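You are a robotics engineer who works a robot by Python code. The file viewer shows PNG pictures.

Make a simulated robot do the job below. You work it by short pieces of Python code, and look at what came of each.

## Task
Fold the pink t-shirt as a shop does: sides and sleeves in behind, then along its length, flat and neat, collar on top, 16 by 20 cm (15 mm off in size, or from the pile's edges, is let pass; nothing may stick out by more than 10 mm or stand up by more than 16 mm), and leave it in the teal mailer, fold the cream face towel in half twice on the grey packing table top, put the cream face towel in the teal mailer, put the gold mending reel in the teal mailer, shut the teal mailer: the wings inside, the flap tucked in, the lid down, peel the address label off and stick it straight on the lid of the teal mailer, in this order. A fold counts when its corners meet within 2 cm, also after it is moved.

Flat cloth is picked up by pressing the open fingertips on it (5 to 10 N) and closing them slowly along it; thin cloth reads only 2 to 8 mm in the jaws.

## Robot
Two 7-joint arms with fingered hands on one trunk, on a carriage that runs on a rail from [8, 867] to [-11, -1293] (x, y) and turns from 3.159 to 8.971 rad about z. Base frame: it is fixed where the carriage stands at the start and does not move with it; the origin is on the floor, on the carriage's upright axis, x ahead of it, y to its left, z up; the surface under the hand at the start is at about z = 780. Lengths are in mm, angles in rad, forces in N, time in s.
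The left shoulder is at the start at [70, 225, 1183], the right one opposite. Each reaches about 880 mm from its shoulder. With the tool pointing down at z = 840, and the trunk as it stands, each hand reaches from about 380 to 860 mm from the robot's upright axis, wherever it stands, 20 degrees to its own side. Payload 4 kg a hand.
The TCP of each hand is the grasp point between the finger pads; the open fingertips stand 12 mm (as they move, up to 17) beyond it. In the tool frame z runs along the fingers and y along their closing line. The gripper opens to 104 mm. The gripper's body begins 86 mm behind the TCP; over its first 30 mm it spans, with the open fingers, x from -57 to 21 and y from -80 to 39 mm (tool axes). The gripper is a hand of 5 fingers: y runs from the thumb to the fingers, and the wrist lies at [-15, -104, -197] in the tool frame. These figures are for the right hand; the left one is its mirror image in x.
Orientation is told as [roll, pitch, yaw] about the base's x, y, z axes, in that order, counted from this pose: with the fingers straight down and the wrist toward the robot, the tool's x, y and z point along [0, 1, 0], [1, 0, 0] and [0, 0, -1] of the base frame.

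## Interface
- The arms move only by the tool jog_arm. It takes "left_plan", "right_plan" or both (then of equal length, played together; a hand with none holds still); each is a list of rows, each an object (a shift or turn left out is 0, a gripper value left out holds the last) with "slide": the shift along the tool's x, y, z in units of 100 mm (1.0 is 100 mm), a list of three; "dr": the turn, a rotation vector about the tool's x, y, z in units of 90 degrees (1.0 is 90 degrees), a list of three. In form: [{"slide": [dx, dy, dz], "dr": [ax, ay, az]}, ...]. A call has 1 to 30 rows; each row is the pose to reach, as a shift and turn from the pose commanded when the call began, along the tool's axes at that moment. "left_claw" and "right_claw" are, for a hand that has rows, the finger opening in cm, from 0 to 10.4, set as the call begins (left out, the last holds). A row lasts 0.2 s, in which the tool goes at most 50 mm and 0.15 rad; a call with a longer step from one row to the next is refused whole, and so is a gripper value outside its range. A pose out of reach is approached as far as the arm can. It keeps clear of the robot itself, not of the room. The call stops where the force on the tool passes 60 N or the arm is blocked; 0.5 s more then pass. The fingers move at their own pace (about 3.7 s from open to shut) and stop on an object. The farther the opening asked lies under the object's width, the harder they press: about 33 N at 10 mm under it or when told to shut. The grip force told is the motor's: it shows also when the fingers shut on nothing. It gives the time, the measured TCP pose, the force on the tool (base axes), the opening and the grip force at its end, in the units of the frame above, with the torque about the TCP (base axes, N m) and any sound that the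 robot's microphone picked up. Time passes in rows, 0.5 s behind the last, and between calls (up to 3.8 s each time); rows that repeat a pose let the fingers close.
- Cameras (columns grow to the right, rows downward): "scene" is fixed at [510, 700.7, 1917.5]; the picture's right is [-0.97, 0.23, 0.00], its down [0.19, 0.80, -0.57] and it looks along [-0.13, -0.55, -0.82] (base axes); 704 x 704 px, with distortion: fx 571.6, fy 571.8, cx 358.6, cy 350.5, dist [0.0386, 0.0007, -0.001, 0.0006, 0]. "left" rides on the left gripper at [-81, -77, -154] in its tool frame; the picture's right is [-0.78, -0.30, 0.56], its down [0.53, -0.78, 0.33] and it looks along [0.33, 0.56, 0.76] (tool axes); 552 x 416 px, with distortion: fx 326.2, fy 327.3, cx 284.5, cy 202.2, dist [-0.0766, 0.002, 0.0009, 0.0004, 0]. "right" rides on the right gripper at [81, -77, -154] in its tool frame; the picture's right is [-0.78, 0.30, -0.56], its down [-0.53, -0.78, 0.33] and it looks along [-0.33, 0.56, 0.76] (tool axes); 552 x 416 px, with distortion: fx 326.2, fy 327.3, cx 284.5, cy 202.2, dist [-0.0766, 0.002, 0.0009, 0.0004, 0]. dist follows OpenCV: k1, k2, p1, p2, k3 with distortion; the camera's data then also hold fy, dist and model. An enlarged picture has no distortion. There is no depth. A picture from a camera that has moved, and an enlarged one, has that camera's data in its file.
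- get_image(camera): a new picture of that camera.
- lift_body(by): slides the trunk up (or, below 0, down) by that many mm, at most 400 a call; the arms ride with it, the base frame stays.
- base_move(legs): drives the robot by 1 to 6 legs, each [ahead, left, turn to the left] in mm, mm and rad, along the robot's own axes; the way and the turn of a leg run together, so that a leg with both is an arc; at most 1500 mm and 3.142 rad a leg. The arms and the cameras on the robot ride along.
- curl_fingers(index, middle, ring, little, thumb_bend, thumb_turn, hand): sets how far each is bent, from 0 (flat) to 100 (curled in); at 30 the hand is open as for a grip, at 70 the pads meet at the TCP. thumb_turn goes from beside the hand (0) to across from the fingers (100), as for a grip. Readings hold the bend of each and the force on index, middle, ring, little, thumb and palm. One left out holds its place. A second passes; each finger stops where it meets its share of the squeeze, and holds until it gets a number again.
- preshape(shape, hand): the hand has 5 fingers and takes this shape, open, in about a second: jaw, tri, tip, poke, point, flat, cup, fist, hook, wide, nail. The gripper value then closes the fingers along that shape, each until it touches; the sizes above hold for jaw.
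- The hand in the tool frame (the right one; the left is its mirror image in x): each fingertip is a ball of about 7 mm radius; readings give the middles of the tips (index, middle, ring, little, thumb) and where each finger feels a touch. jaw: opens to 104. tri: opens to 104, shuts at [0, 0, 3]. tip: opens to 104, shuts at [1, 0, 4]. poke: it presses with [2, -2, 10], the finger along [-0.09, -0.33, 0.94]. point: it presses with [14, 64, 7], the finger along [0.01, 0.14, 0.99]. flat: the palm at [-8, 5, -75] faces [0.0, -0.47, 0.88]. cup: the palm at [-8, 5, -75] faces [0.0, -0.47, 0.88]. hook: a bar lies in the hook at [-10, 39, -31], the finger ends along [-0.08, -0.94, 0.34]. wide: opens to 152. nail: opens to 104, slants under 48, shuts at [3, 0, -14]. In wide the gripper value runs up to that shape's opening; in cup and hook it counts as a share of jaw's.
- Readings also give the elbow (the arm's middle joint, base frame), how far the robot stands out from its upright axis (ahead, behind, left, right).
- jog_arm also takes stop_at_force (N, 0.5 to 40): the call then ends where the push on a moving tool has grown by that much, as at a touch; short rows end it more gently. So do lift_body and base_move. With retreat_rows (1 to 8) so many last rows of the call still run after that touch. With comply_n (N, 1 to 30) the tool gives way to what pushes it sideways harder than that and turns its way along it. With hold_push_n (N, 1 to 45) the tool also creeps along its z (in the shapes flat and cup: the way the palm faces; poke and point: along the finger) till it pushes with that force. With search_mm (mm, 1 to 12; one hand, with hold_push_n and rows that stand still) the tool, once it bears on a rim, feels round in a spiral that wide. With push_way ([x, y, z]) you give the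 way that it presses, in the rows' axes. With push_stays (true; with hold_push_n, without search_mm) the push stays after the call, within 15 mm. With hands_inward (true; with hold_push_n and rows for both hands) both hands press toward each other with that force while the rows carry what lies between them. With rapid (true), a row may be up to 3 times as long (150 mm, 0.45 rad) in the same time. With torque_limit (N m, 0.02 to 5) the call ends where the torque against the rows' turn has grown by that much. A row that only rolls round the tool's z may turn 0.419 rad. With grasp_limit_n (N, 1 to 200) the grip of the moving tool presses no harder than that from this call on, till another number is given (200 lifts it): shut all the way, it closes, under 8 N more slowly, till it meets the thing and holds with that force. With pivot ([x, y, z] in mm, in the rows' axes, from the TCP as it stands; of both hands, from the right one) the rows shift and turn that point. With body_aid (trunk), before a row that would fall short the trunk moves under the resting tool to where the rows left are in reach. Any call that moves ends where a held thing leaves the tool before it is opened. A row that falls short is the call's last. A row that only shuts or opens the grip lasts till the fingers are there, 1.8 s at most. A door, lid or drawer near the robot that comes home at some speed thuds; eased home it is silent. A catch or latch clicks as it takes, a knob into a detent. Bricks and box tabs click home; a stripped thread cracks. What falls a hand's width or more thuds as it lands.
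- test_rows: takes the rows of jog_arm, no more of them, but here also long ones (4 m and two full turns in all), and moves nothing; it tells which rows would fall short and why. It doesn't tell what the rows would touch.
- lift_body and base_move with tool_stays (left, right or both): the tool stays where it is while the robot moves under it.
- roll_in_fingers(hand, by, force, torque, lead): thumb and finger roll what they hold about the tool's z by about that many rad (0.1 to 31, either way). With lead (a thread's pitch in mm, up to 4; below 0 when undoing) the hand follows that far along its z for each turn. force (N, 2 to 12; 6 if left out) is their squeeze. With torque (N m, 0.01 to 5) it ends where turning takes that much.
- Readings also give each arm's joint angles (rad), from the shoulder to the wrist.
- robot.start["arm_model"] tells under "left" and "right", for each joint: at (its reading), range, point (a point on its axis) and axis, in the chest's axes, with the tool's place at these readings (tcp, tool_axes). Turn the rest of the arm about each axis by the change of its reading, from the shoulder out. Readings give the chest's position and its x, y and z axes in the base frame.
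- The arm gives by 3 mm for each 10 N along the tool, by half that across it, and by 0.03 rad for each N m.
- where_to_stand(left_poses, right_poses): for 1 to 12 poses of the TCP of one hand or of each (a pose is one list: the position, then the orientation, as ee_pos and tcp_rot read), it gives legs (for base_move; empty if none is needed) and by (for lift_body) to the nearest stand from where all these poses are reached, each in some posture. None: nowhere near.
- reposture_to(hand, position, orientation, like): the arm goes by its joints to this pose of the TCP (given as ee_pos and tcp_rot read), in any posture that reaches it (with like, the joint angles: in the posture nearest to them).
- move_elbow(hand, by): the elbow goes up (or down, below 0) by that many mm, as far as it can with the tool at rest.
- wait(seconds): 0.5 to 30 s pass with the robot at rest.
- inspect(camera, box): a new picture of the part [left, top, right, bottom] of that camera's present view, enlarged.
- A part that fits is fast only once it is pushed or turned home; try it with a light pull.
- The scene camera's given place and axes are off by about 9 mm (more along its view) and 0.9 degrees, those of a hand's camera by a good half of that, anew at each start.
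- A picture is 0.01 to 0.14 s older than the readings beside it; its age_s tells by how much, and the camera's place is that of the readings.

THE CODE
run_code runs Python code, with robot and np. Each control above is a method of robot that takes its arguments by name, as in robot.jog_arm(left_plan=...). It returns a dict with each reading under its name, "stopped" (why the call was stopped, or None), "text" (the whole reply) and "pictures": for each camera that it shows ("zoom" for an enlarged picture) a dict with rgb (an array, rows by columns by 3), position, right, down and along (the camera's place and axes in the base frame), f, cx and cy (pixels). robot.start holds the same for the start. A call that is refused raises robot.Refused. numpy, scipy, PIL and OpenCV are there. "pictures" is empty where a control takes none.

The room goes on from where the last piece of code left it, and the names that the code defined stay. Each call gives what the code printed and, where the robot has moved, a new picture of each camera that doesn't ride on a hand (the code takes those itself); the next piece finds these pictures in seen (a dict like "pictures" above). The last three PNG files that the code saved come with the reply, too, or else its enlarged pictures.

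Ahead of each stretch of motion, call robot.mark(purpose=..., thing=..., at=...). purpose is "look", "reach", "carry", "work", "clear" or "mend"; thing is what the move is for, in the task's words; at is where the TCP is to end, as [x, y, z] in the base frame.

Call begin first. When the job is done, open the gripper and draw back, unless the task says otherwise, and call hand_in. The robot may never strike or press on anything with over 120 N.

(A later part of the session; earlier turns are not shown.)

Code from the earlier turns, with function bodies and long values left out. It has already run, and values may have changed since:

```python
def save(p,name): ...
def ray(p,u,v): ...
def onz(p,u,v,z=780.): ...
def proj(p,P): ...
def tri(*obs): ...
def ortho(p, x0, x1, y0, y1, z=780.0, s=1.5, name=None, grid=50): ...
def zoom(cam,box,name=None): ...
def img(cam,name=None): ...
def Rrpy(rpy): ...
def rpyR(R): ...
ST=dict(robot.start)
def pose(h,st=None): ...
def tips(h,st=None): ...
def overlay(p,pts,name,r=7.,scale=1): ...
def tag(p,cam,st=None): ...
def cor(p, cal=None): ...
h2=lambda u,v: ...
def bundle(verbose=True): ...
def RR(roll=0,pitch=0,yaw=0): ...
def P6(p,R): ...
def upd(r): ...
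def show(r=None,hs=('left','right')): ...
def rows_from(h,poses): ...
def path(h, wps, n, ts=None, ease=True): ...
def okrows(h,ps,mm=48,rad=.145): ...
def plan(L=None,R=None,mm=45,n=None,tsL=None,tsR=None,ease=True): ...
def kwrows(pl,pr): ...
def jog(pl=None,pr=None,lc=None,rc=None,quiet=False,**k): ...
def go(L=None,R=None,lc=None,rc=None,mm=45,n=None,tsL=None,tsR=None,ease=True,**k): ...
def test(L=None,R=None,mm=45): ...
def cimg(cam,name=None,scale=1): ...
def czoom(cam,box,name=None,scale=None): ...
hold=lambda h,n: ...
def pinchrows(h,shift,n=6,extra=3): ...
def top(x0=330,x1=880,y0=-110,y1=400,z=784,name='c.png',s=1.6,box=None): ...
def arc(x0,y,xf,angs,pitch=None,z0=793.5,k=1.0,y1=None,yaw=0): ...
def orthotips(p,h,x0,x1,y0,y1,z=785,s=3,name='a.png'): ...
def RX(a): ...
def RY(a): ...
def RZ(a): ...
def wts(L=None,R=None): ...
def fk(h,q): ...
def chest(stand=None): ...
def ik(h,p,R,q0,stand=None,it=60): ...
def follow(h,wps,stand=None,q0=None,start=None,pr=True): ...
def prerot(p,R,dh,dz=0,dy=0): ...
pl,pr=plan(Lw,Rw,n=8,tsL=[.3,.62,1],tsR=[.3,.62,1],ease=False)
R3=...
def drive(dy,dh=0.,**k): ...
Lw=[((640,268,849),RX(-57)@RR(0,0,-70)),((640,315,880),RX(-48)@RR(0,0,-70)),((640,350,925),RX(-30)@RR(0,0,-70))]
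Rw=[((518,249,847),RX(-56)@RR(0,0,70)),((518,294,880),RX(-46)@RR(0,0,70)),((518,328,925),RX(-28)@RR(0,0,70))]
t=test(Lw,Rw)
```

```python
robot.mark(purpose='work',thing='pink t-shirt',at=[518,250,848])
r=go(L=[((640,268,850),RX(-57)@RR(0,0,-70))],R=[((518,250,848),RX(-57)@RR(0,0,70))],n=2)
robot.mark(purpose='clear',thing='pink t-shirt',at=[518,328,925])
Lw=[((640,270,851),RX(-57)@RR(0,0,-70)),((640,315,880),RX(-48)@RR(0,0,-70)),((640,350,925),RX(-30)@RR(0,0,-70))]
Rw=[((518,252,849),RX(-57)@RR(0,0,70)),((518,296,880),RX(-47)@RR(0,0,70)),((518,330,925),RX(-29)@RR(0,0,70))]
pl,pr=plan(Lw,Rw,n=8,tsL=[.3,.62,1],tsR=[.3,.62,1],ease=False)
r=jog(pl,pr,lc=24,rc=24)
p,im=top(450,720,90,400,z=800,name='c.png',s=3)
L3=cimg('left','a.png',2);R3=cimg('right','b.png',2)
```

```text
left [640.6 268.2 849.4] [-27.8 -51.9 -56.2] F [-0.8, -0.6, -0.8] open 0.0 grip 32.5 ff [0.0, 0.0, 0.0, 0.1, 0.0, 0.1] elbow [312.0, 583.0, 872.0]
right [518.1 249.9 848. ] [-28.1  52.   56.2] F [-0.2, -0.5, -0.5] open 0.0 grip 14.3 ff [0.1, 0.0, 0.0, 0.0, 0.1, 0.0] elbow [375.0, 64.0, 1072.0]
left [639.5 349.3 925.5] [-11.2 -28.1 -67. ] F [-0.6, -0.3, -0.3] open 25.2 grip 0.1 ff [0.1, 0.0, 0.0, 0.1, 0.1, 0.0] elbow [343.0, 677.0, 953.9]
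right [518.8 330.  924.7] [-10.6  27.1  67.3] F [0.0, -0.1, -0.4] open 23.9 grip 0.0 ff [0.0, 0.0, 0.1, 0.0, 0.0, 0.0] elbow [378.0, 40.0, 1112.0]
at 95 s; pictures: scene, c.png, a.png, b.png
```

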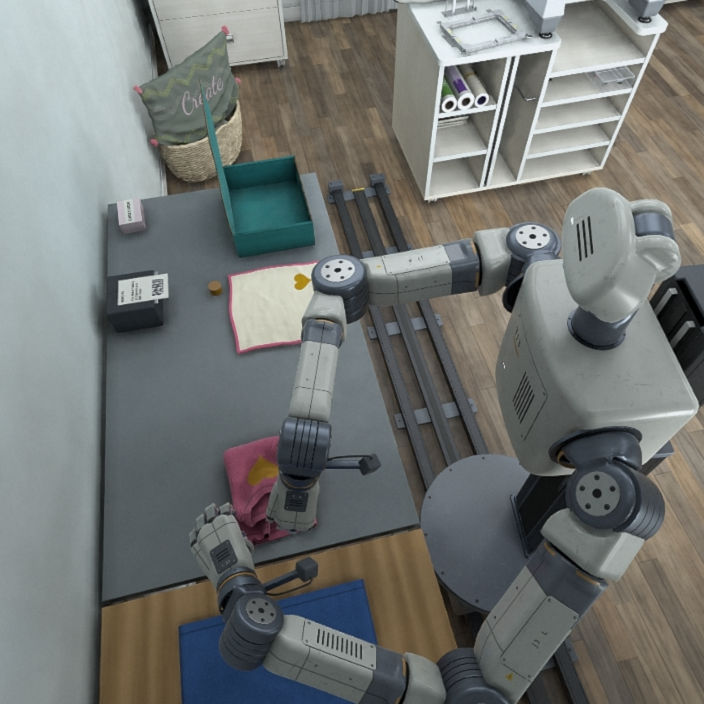

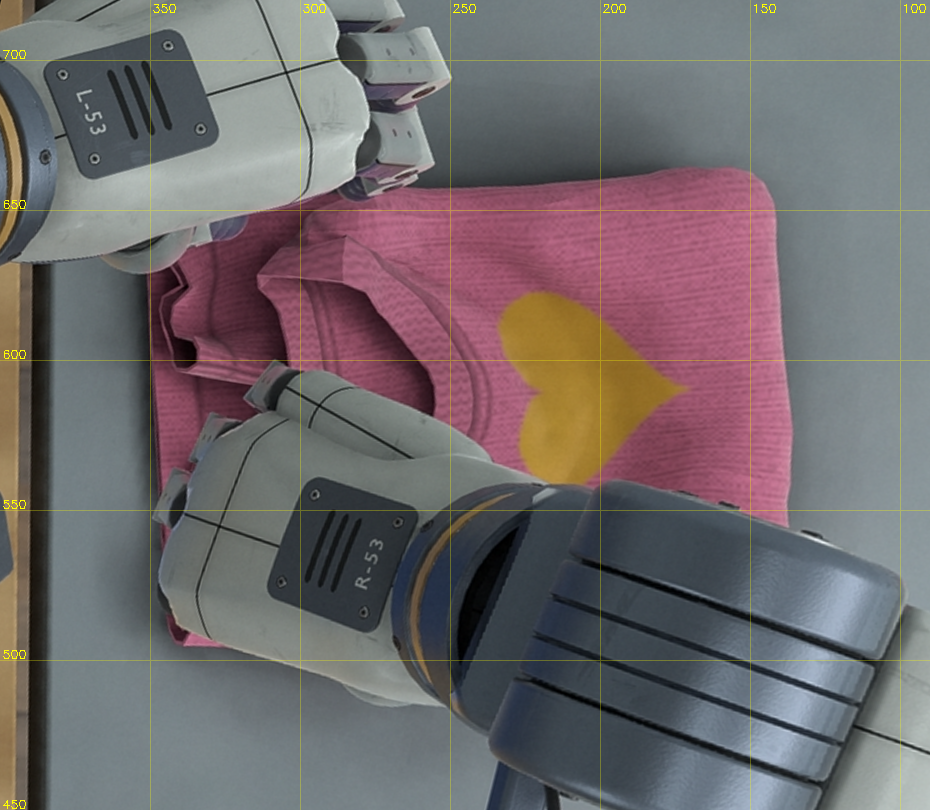

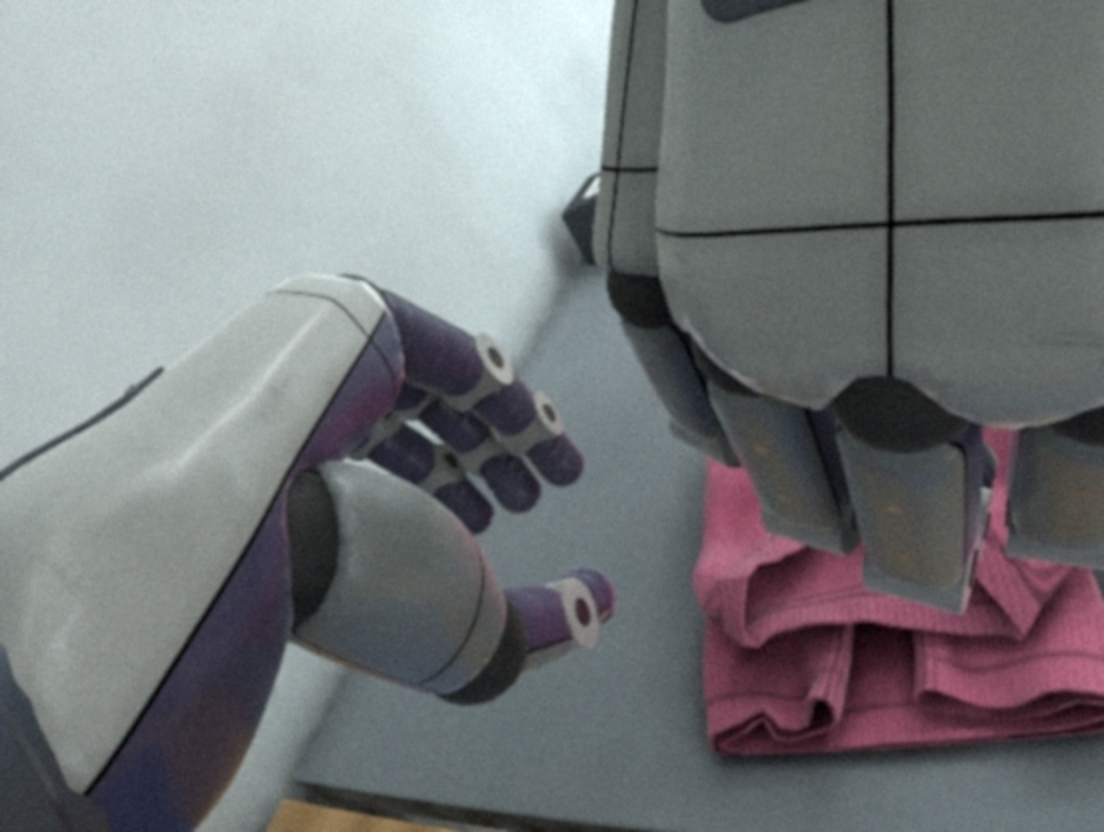

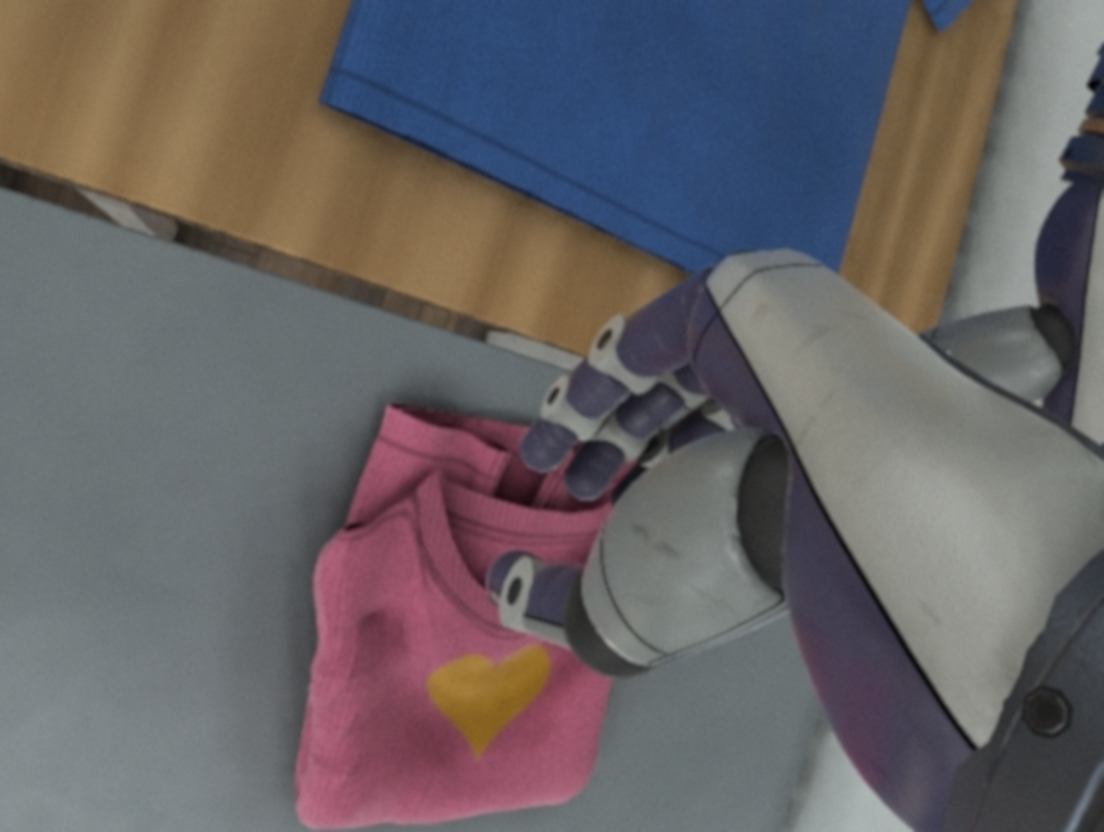

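```python
Za=czoom('left',[330,215,552,390],'a.png'); Zb=czoom('right',[135,190,335,416],'b.png'); Zc=czoom('scene',[210,425,330,555],'c.png')
```

```text
at 95 s; pictures: a.png, b.png, c.png
```

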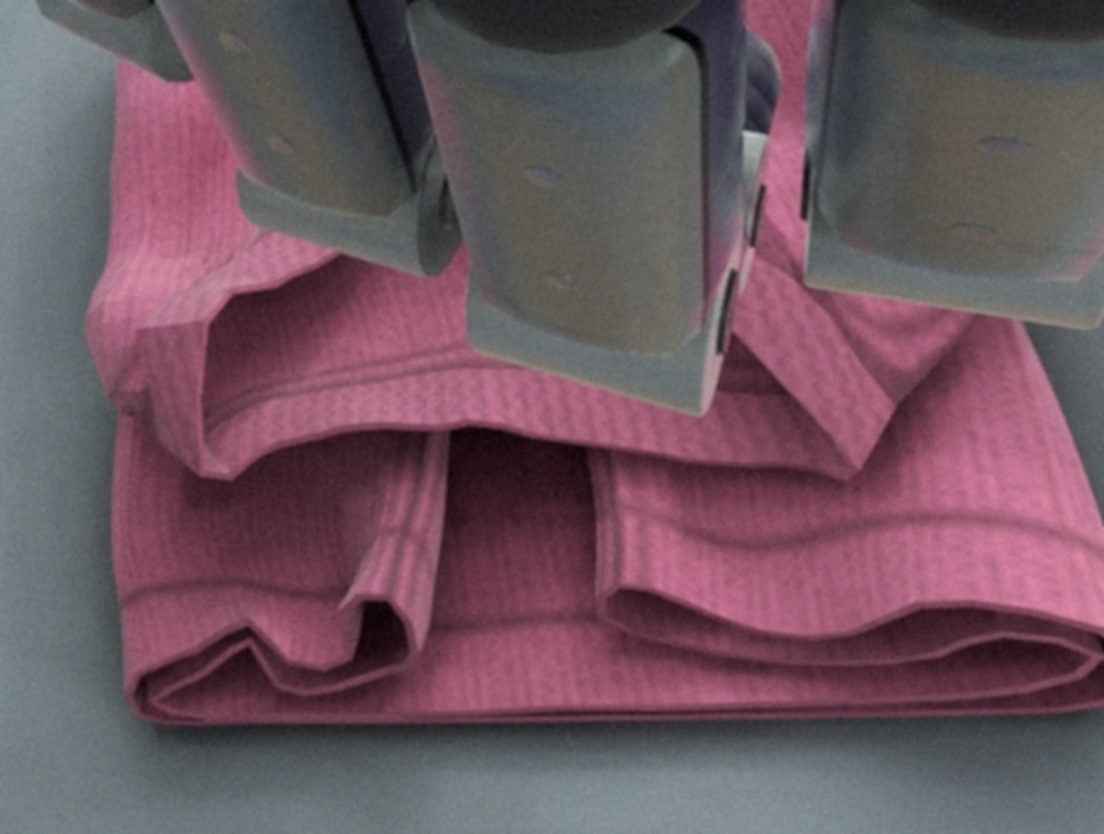

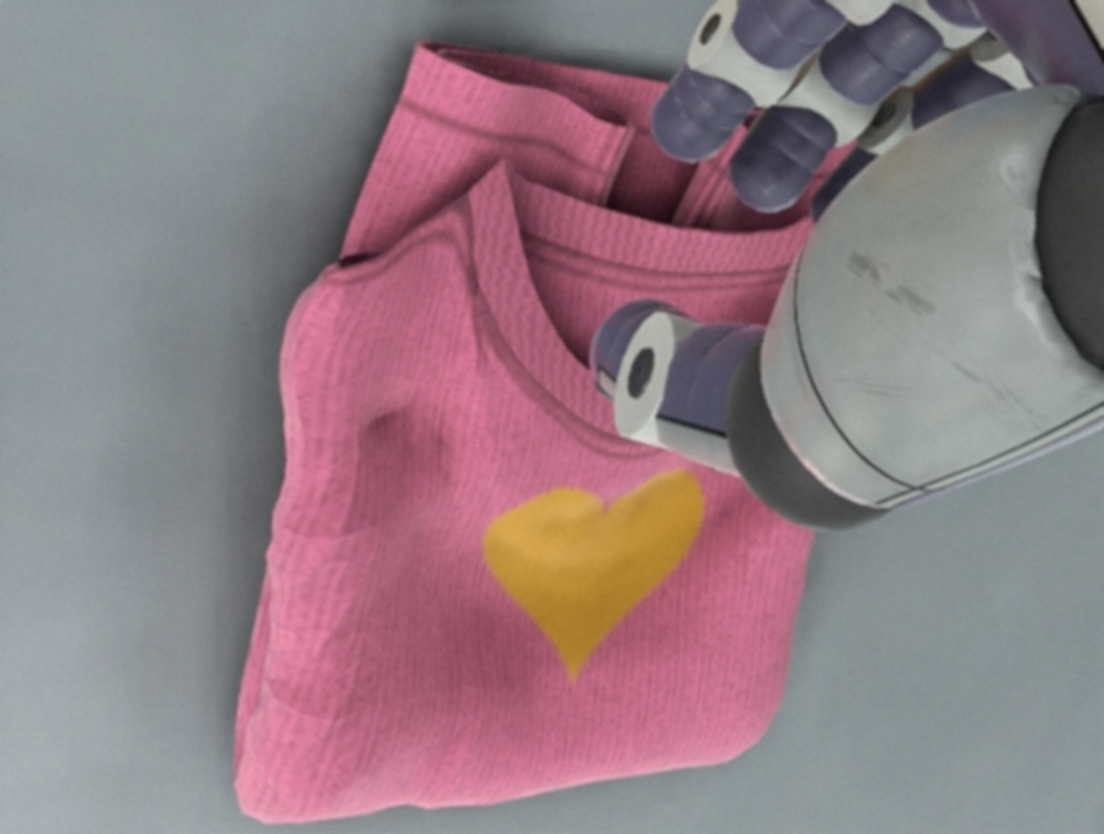

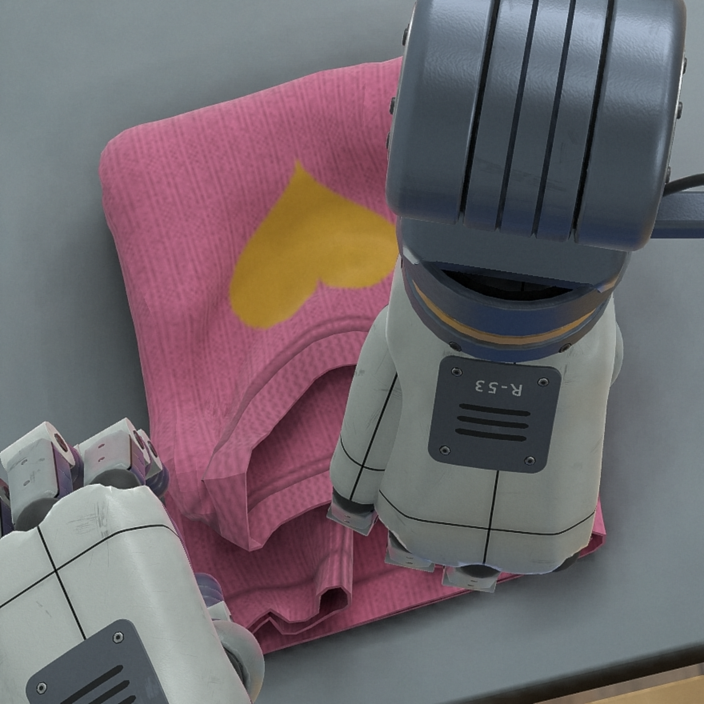

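```python
a,b,c=cor(Za),cor(Zb),cor(Zc)
F={'heart tip':[(b,*h2(574,685)),(c,297,160)],'heart notch':[(b,*h2(606,511)),(c,320,280)],
'collar near tip':[(a,*h2(850,480)),(b,*h2(503,157))],'collar far tip':[(a,*h2(230,479)),(c,254,551)],
'collar far ridge':[(a,*h2(208,320)),(c,247,475)],'collar far ridge2':[(a,*h2(137,328)),(c,203,479)],
'hem far curl':[(a,*h2(388,597)),(c,341,587)],'hem far peak':[(a,*h2(248,622)),(c,268,612)],'hem near flap':[(a,*h2(612,590)),(b,*h2(627,127))],
'hem near corner':[(b,*h2(420,44)),(c,605,537)]}
for k,v in F.items(): print(k,*tri(*v))
print(onz(b,*h2(260,822),805),onz(b,*h2(740,760),805),onz(c,125,130,805),onz(c,400,58,805), b['position'])
orthotips(Zb,['right'],450,720,90,400,z=808,name='b.png',s=3)
```

```text
heart tip [588.7 175.7 813.6] [1.3, 1.3]
heart notch [588.5 221.  804. ] [1.0, 1.0]
collar near tip [532.7 312.2 795.9] [0.2, 0.2]
collar far tip [624.7 318.3 812.1] [0.8, 0.8]
collar far ridge [621.8 299.1 832.8] [0.1, 0.1]
collar far ridge2 [637.6 295.1 827.8] [0.2, 0.2]
hem far curl [598.1 338.1 809.8] [0.2, 0.2]
hem far peak [625.  336.6 798.5] [0.2, 0.2]
hem near flap [568.5 326.3 789.8] [0.3, 0.3]
hem near corner [505.3 335.8 787.6] [0.2, 0.2]
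[515.6 136.4 805. ] [661.1 139.6 805. ] [651.7 144.9 805. ] [544.9 140.5 805. ] [ 421.7  362.5 1083. ]
at 95 s; pictures: b.png
```

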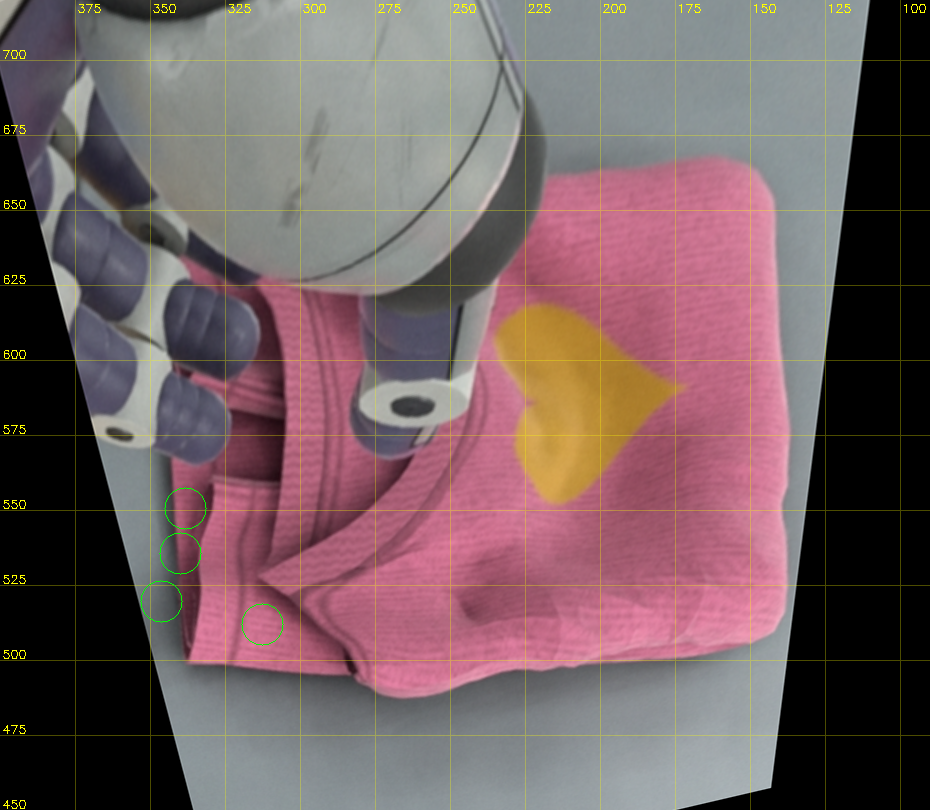

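```python
Lw=[((635,345,922),RX(-15)@RR(0,0,-58)),((575,287,855),RR(0,0,-35))]
Rw=[((535,230,905),RX(-10)@RR(0,0,52)),((585,166,855),RR(0,0,35))]
pl,pr=plan(Lw,Rw,n=12,tsL=[.45,1],tsR=[.55,1]); t=robot.test_rows(**kwrows(pl,pr)); print(t['text'])
if 'every row' in t['text']:
    robot.mark(purpose='reach',thing='pink t-shirt',at=[575,287,855])
    r=jog(pl,pr,lc=38,rc=30)
    L3=cimg('left');R3=cimg('right')
    orthotips(L3,['left'],470,700,120,380,z=800,name='a.png',s=3);orthotips(R3,['right','left'],470,700,100,380,z=808,name='b.png',s=3)
    z=czoom('scene',[180,380,340,570],'c.png')
```

```text
every row is in reach
left fingertips at the last pose, as now bent (base frame): [[587.0, 272.0, 851.0], [598.0, 286.0, 851.0], [607.0, 299.0, 855.0], [618.0, 311.0, 867.0], [559.0, 300.0, 852.0]]
right fingertips at the last pose, as now bent (base frame): [[597.0, 182.0, 851.0], [606.0, 168.0, 851.0], [616.0, 155.0, 855.0], [627.0, 144.0, 867.0], [568.0, 155.0, 852.0]]
left [575.6 288.  855.1] [  0.   -0.1 -35.3] F [-0.4, 0.1, 0.0] open 38.6 grip 0.1 ff [0.0, 0.0, 0.0, 0.0, 0.0, 0.0] elbow [369.0, 638.0, 957.0]
right [584.4 166.5 855.1] [ 0.1  0.  35. ] F [0.1, 0.0, 0.1] open 29.4 grip 0.0 ff [0.0, 0.0, 0.1, 0.1, 0.0, 0.0] elbow [290.0, -140.0, 1028.0]
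at 98 s; pictures: scene, a.png, b.png, c.png
```

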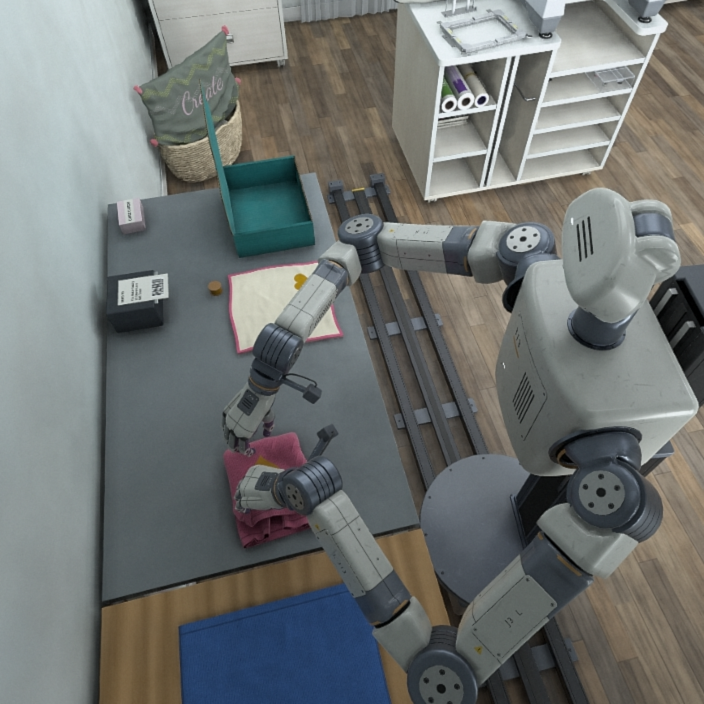

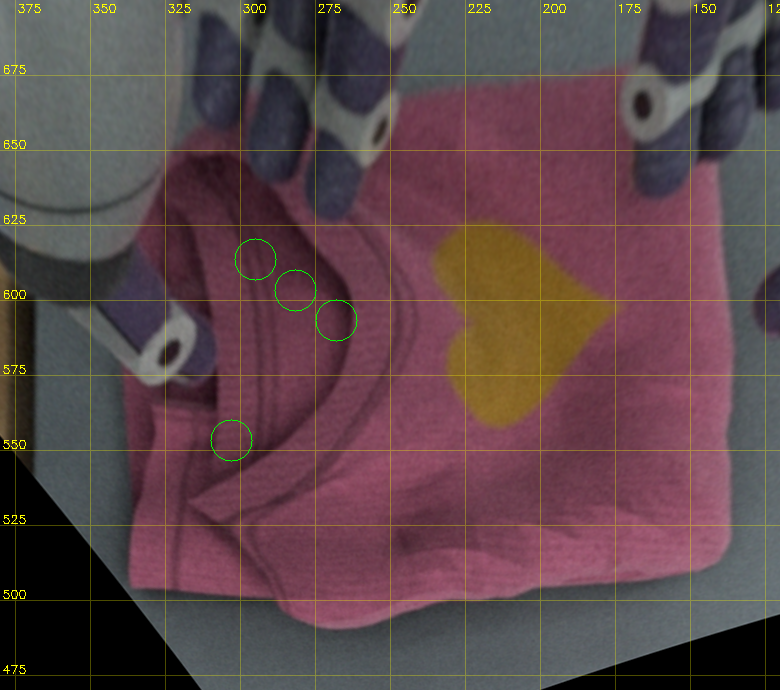

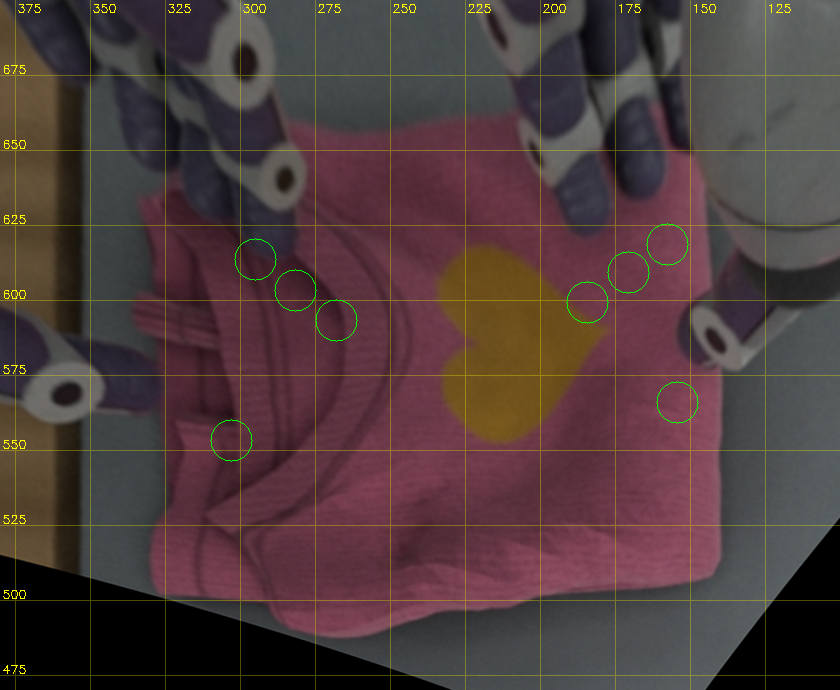

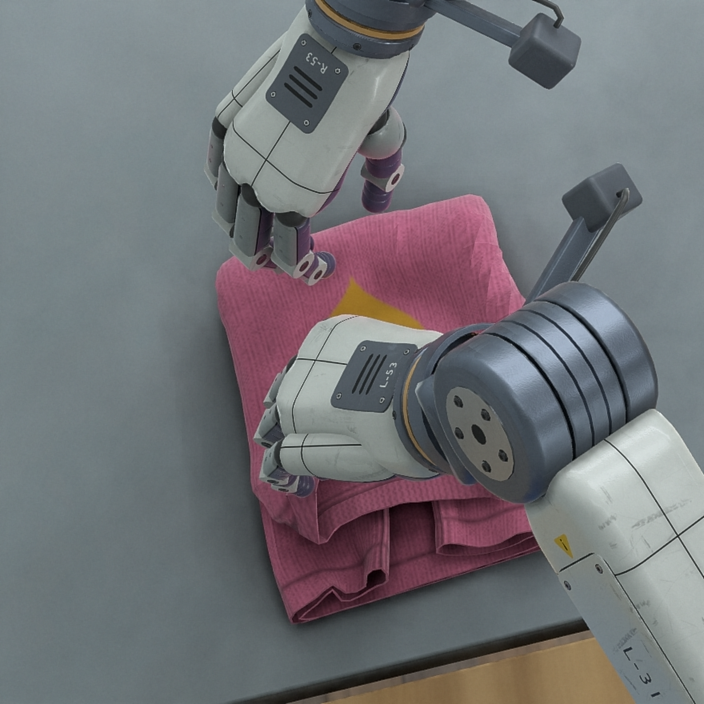

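```python
robot.mark(purpose='reach',thing='pink t-shirt',at=[574,286,796])
r=go(L=[((574,286,803),RR(0,0,-35))],R=[((584,168,803),RR(0,0,35))],mm=14,quiet=True)
r=jog(hold('left',6),hold('right',6),hold_push_n=8)
L3=cimg('left','a.png',2)
robot.mark(purpose='work',thing='pink t-shirt',at=[574,286,796])
r=jog(hold('left',9),hold('right',9),lc=0,rc=0,hold_push_n=8,grasp_limit_n=16); print(ST['left_fingertips'],ST['right_fingertips'])
L3=cimg('left','b.png',2); z=czoom('scene',[180,380,340,570],'c.png')
```

```text
left [573.2 285.4 798.7] [  0.   -0.7 -34.8] F [0.1, 0.4, 7.4] open 38.5 grip 0.1 ff [0.0, 0.0, 0.0, 0.1, 0.0, 0.0] elbow [352.0, 640.0, 937.0]
right [584.3 168.5 800.4] [ 0.  -0.3 35. ] F [0.9, -1.2, 7.4] open 29.1 grip 0.1 ff [0.0, 0.0, 0.1, 0.1, 0.0, 0.1] elbow [283.0, -133.0, 1003.0]
left [573.7 284.7 797.5] [ -0.1  -0.7 -34.9] F [0.6, -1.4, 7.8] open 0.0 grip 16.2 ff [0.0, 0.0, 0.0, 0.1, 0.0, 0.0] elbow [352.0, 639.0, 936.0]
right [584.4 169.1 799.2] [ 0.1 -0.5 35. ] F [1.5, 0.4, 8.4] open 0.0 grip 16.3 ff [0.0, 0.0, 0.0, 0.0, 0.0, 0.1] elbow [282.0, -132.0, 1002.0]
[[-5.5, 18.9, 2.7], [12.2, -2.5, 4.2], [28.1, 3.4, 0.2], [43.4, 5.1, -11.9], [-2.9, 4.9, 1.3]] [[8.1, 6.9, 5.1], [-10.7, -0.5, 3.5], [-26.4, 0.8, 0.7], [-43.3, 2.5, -12.1], [-0.6, 1.0, 2.8]]
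at 107 s; pictures: scene, a.png, b.png, c.png
```

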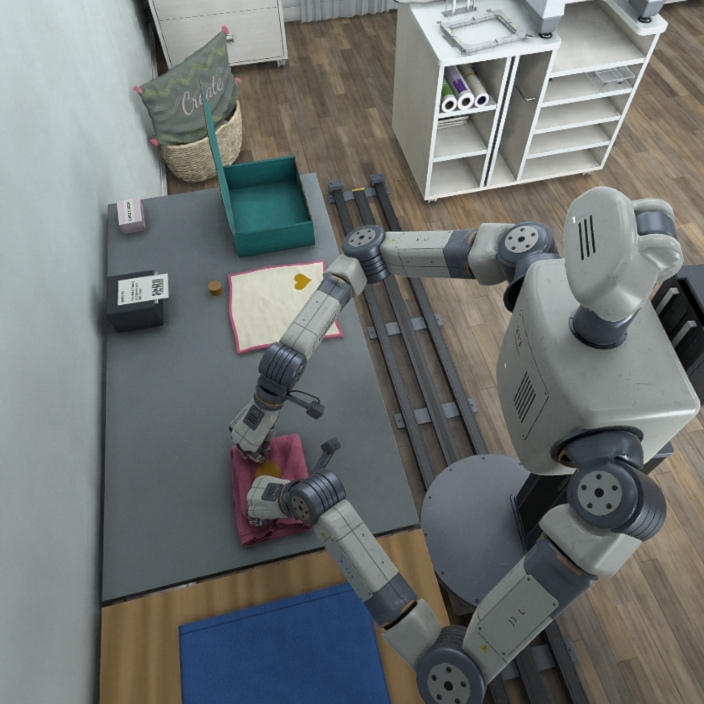

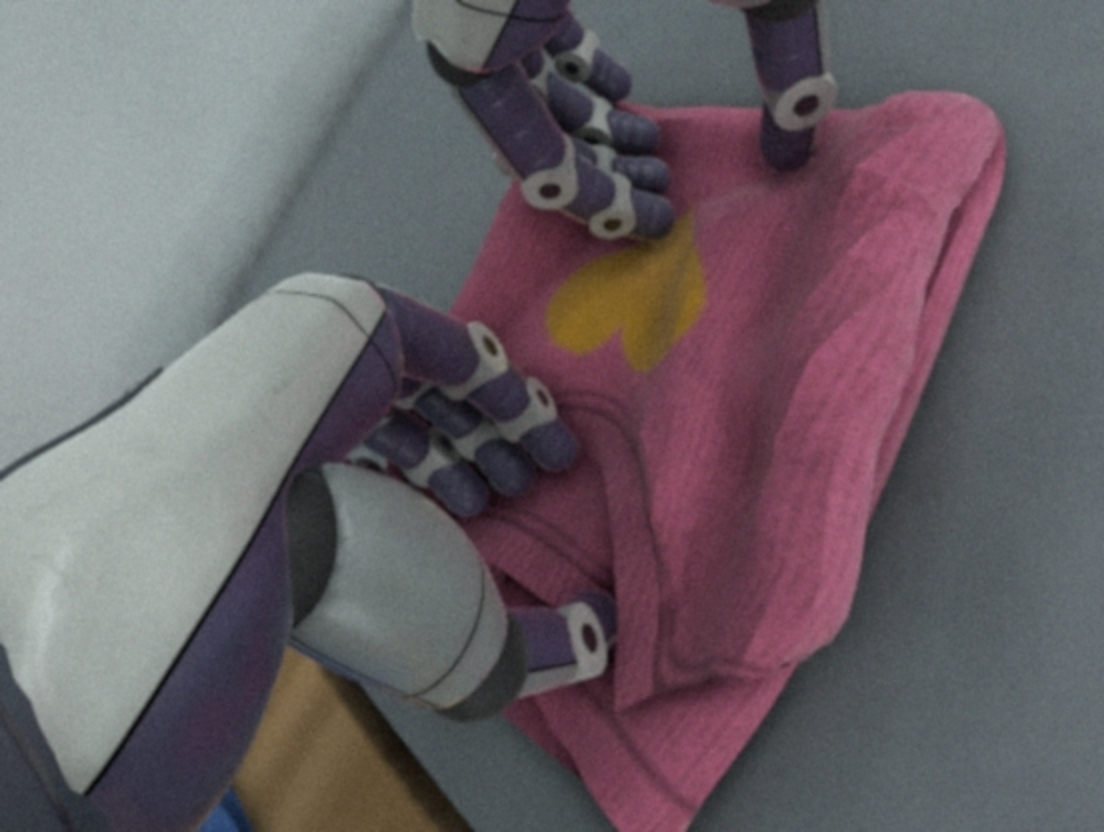

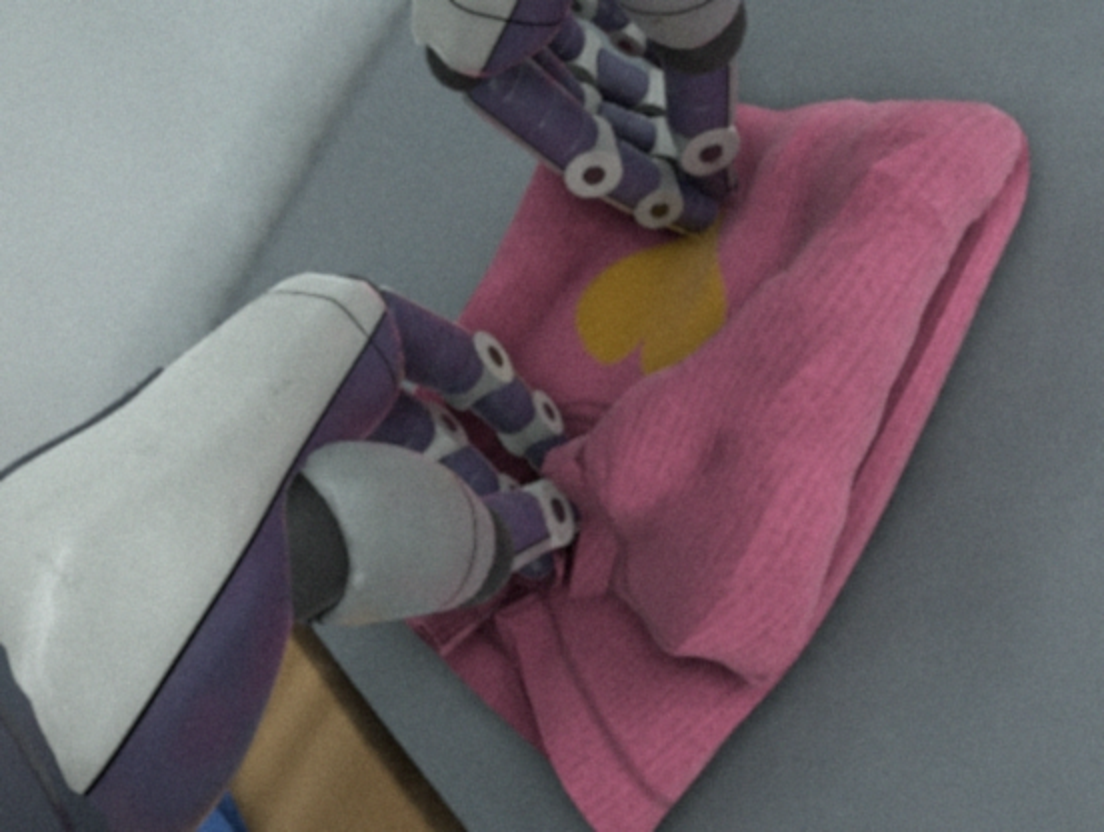

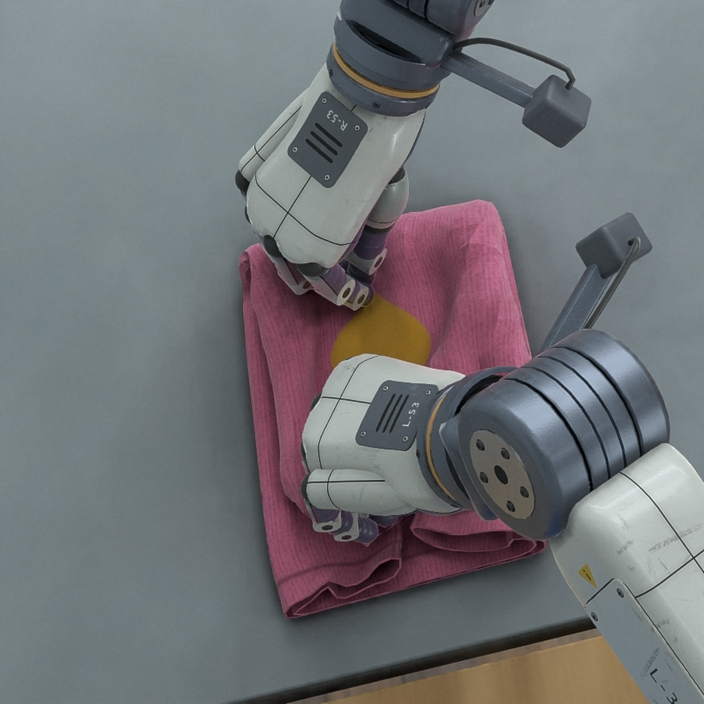

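```python
robot.mark(purpose='carry',thing='pink t-shirt',at=[574,285,833])
r=go(L=[((574,285,833),RR(0,0,-35))],R=[((584,169,835),RR(0,0,35))],n=6)
print(ST['left_fingertips'],ST['right_fingertips'])
L3=cimg('left','a.png',2);R3=cimg('right','b.png',2); z=czoom('scene',[180,380,340,570],'c.png')
```

```text
left [573.8 286.  827.6] [  0.    0.7 -35. ] F [0.0, -0.2, -0.1] open 0.0 grip 16.1 ff [0.0, 0.1, 0.0, 0.1, 0.0, 0.1] elbow [363.0, 637.0, 949.0]
right [584.2 167.6 829.9] [-0.2  0.2 35. ] F [0.0, -0.2, 0.1] open 0.0 grip 3.0 ff [0.0, 0.1, 0.0, 0.1, 0.0, 0.1] elbow [287.0, -136.0, 1015.0]
[[-5.5, 18.9, 2.7], [12.2, -2.5, 4.2], [28.1, 3.4, 0.2], [43.4, 5.1, -11.9], [-2.9, 4.9, 1.3]] [[7.0, 5.5, 5.0], [-10.8, 1.9, 4.2], [-27.5, 3.6, 0.2], [-43.5, 4.1, -12.4], [0.7, -3.7, 2.5]]
at 109 s; pictures: scene, a.png, b.png, c.png
```

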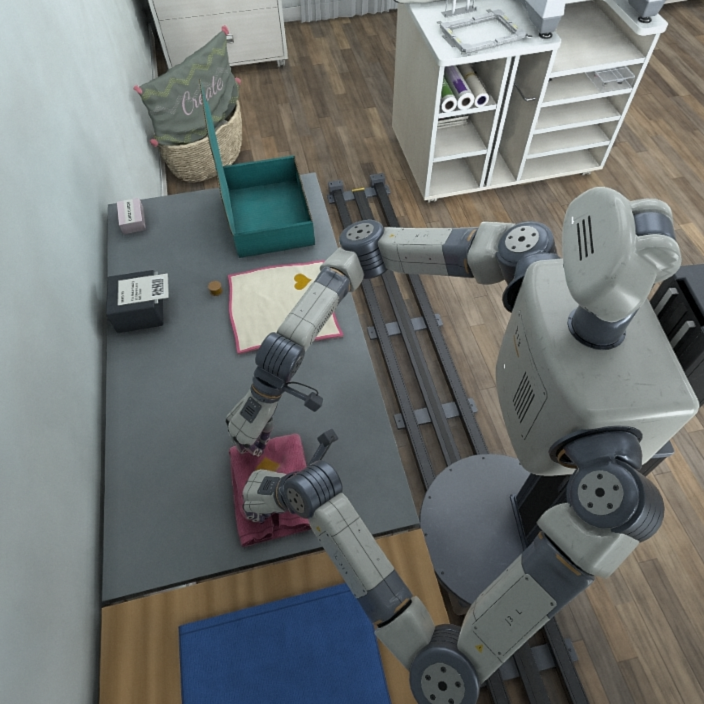

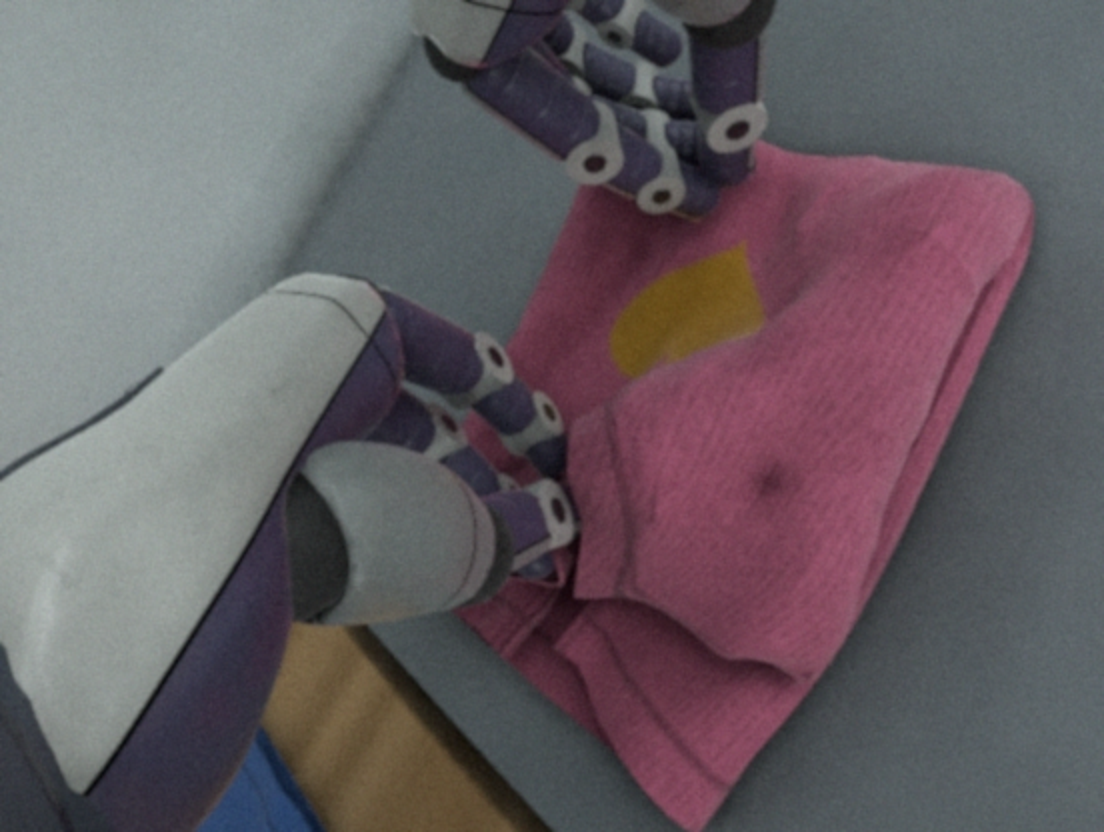

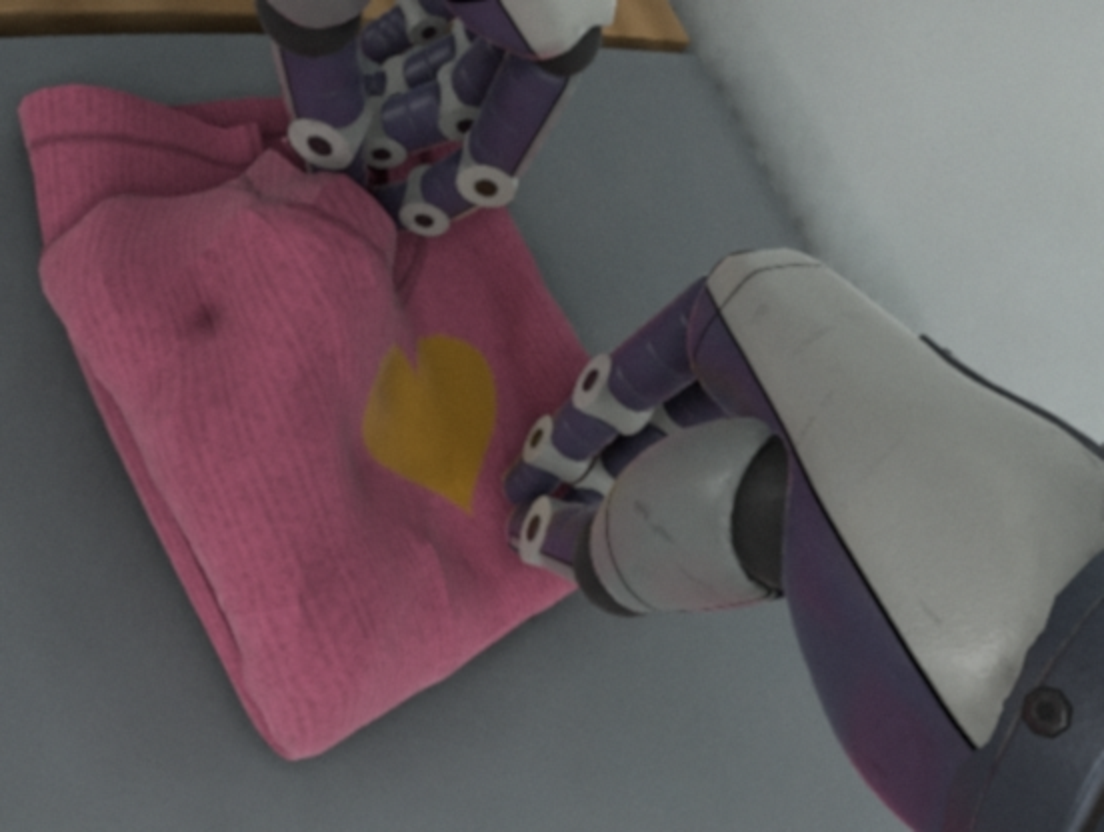

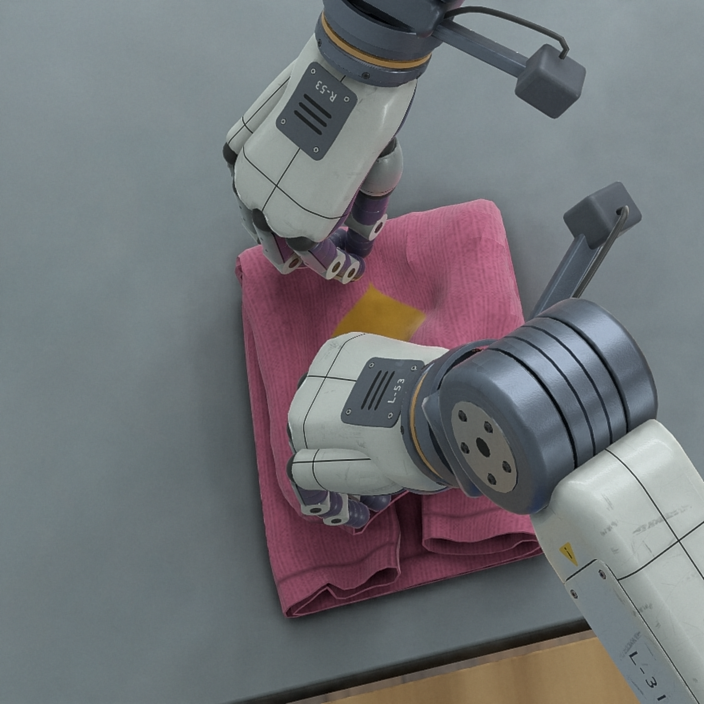

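```python
robot.mark(purpose='mend',thing='pink t-shirt',at=[574,285,799])
r=go(L=[((574,285,802),RR(0,0,-35))],R=[((575,140,880),RR(0,0,35))],n=5,quiet=True)
r=jog(hold('left',3),None,hold_push_n=4)
r=jog(hold('left',8),None,lc=40,hold_push_n=4); print(ST['left_fingertips'])
L3=cimg('left','a.png',2);R3=cimg('right','b.png',2); z=czoom('scene',[180,380,340,570],'c.png')
```

```text
left [574.3 285.3 799.4] [  0.2   0.2 -35. ] F [-0.1, 0.1, 1.9] open 0.0 grip 16.1 ff [0.1, 0.1, 0.0, 0.0, 0.1, 0.1] elbow [354.0, 637.0, 937.0]
left [574.2 284.8 798.5] [  0.1   0.  -35. ] F [-0.3, 0.7, 3.5] open 39.9 grip 0.1 ff [0.0, 0.0, 0.0, 0.1, 0.1, 0.0] elbow [353.0, 637.1, 937.0]
[[-5.7, 27.0, 4.2], [10.9, 28.5, 4.3], [26.9, 28.0, 0.1], [42.4, 30.6, -12.3], [-0.2, -28.0, 2.9]]
at 114 s; pictures: scene, a.png, b.png, c.png
```

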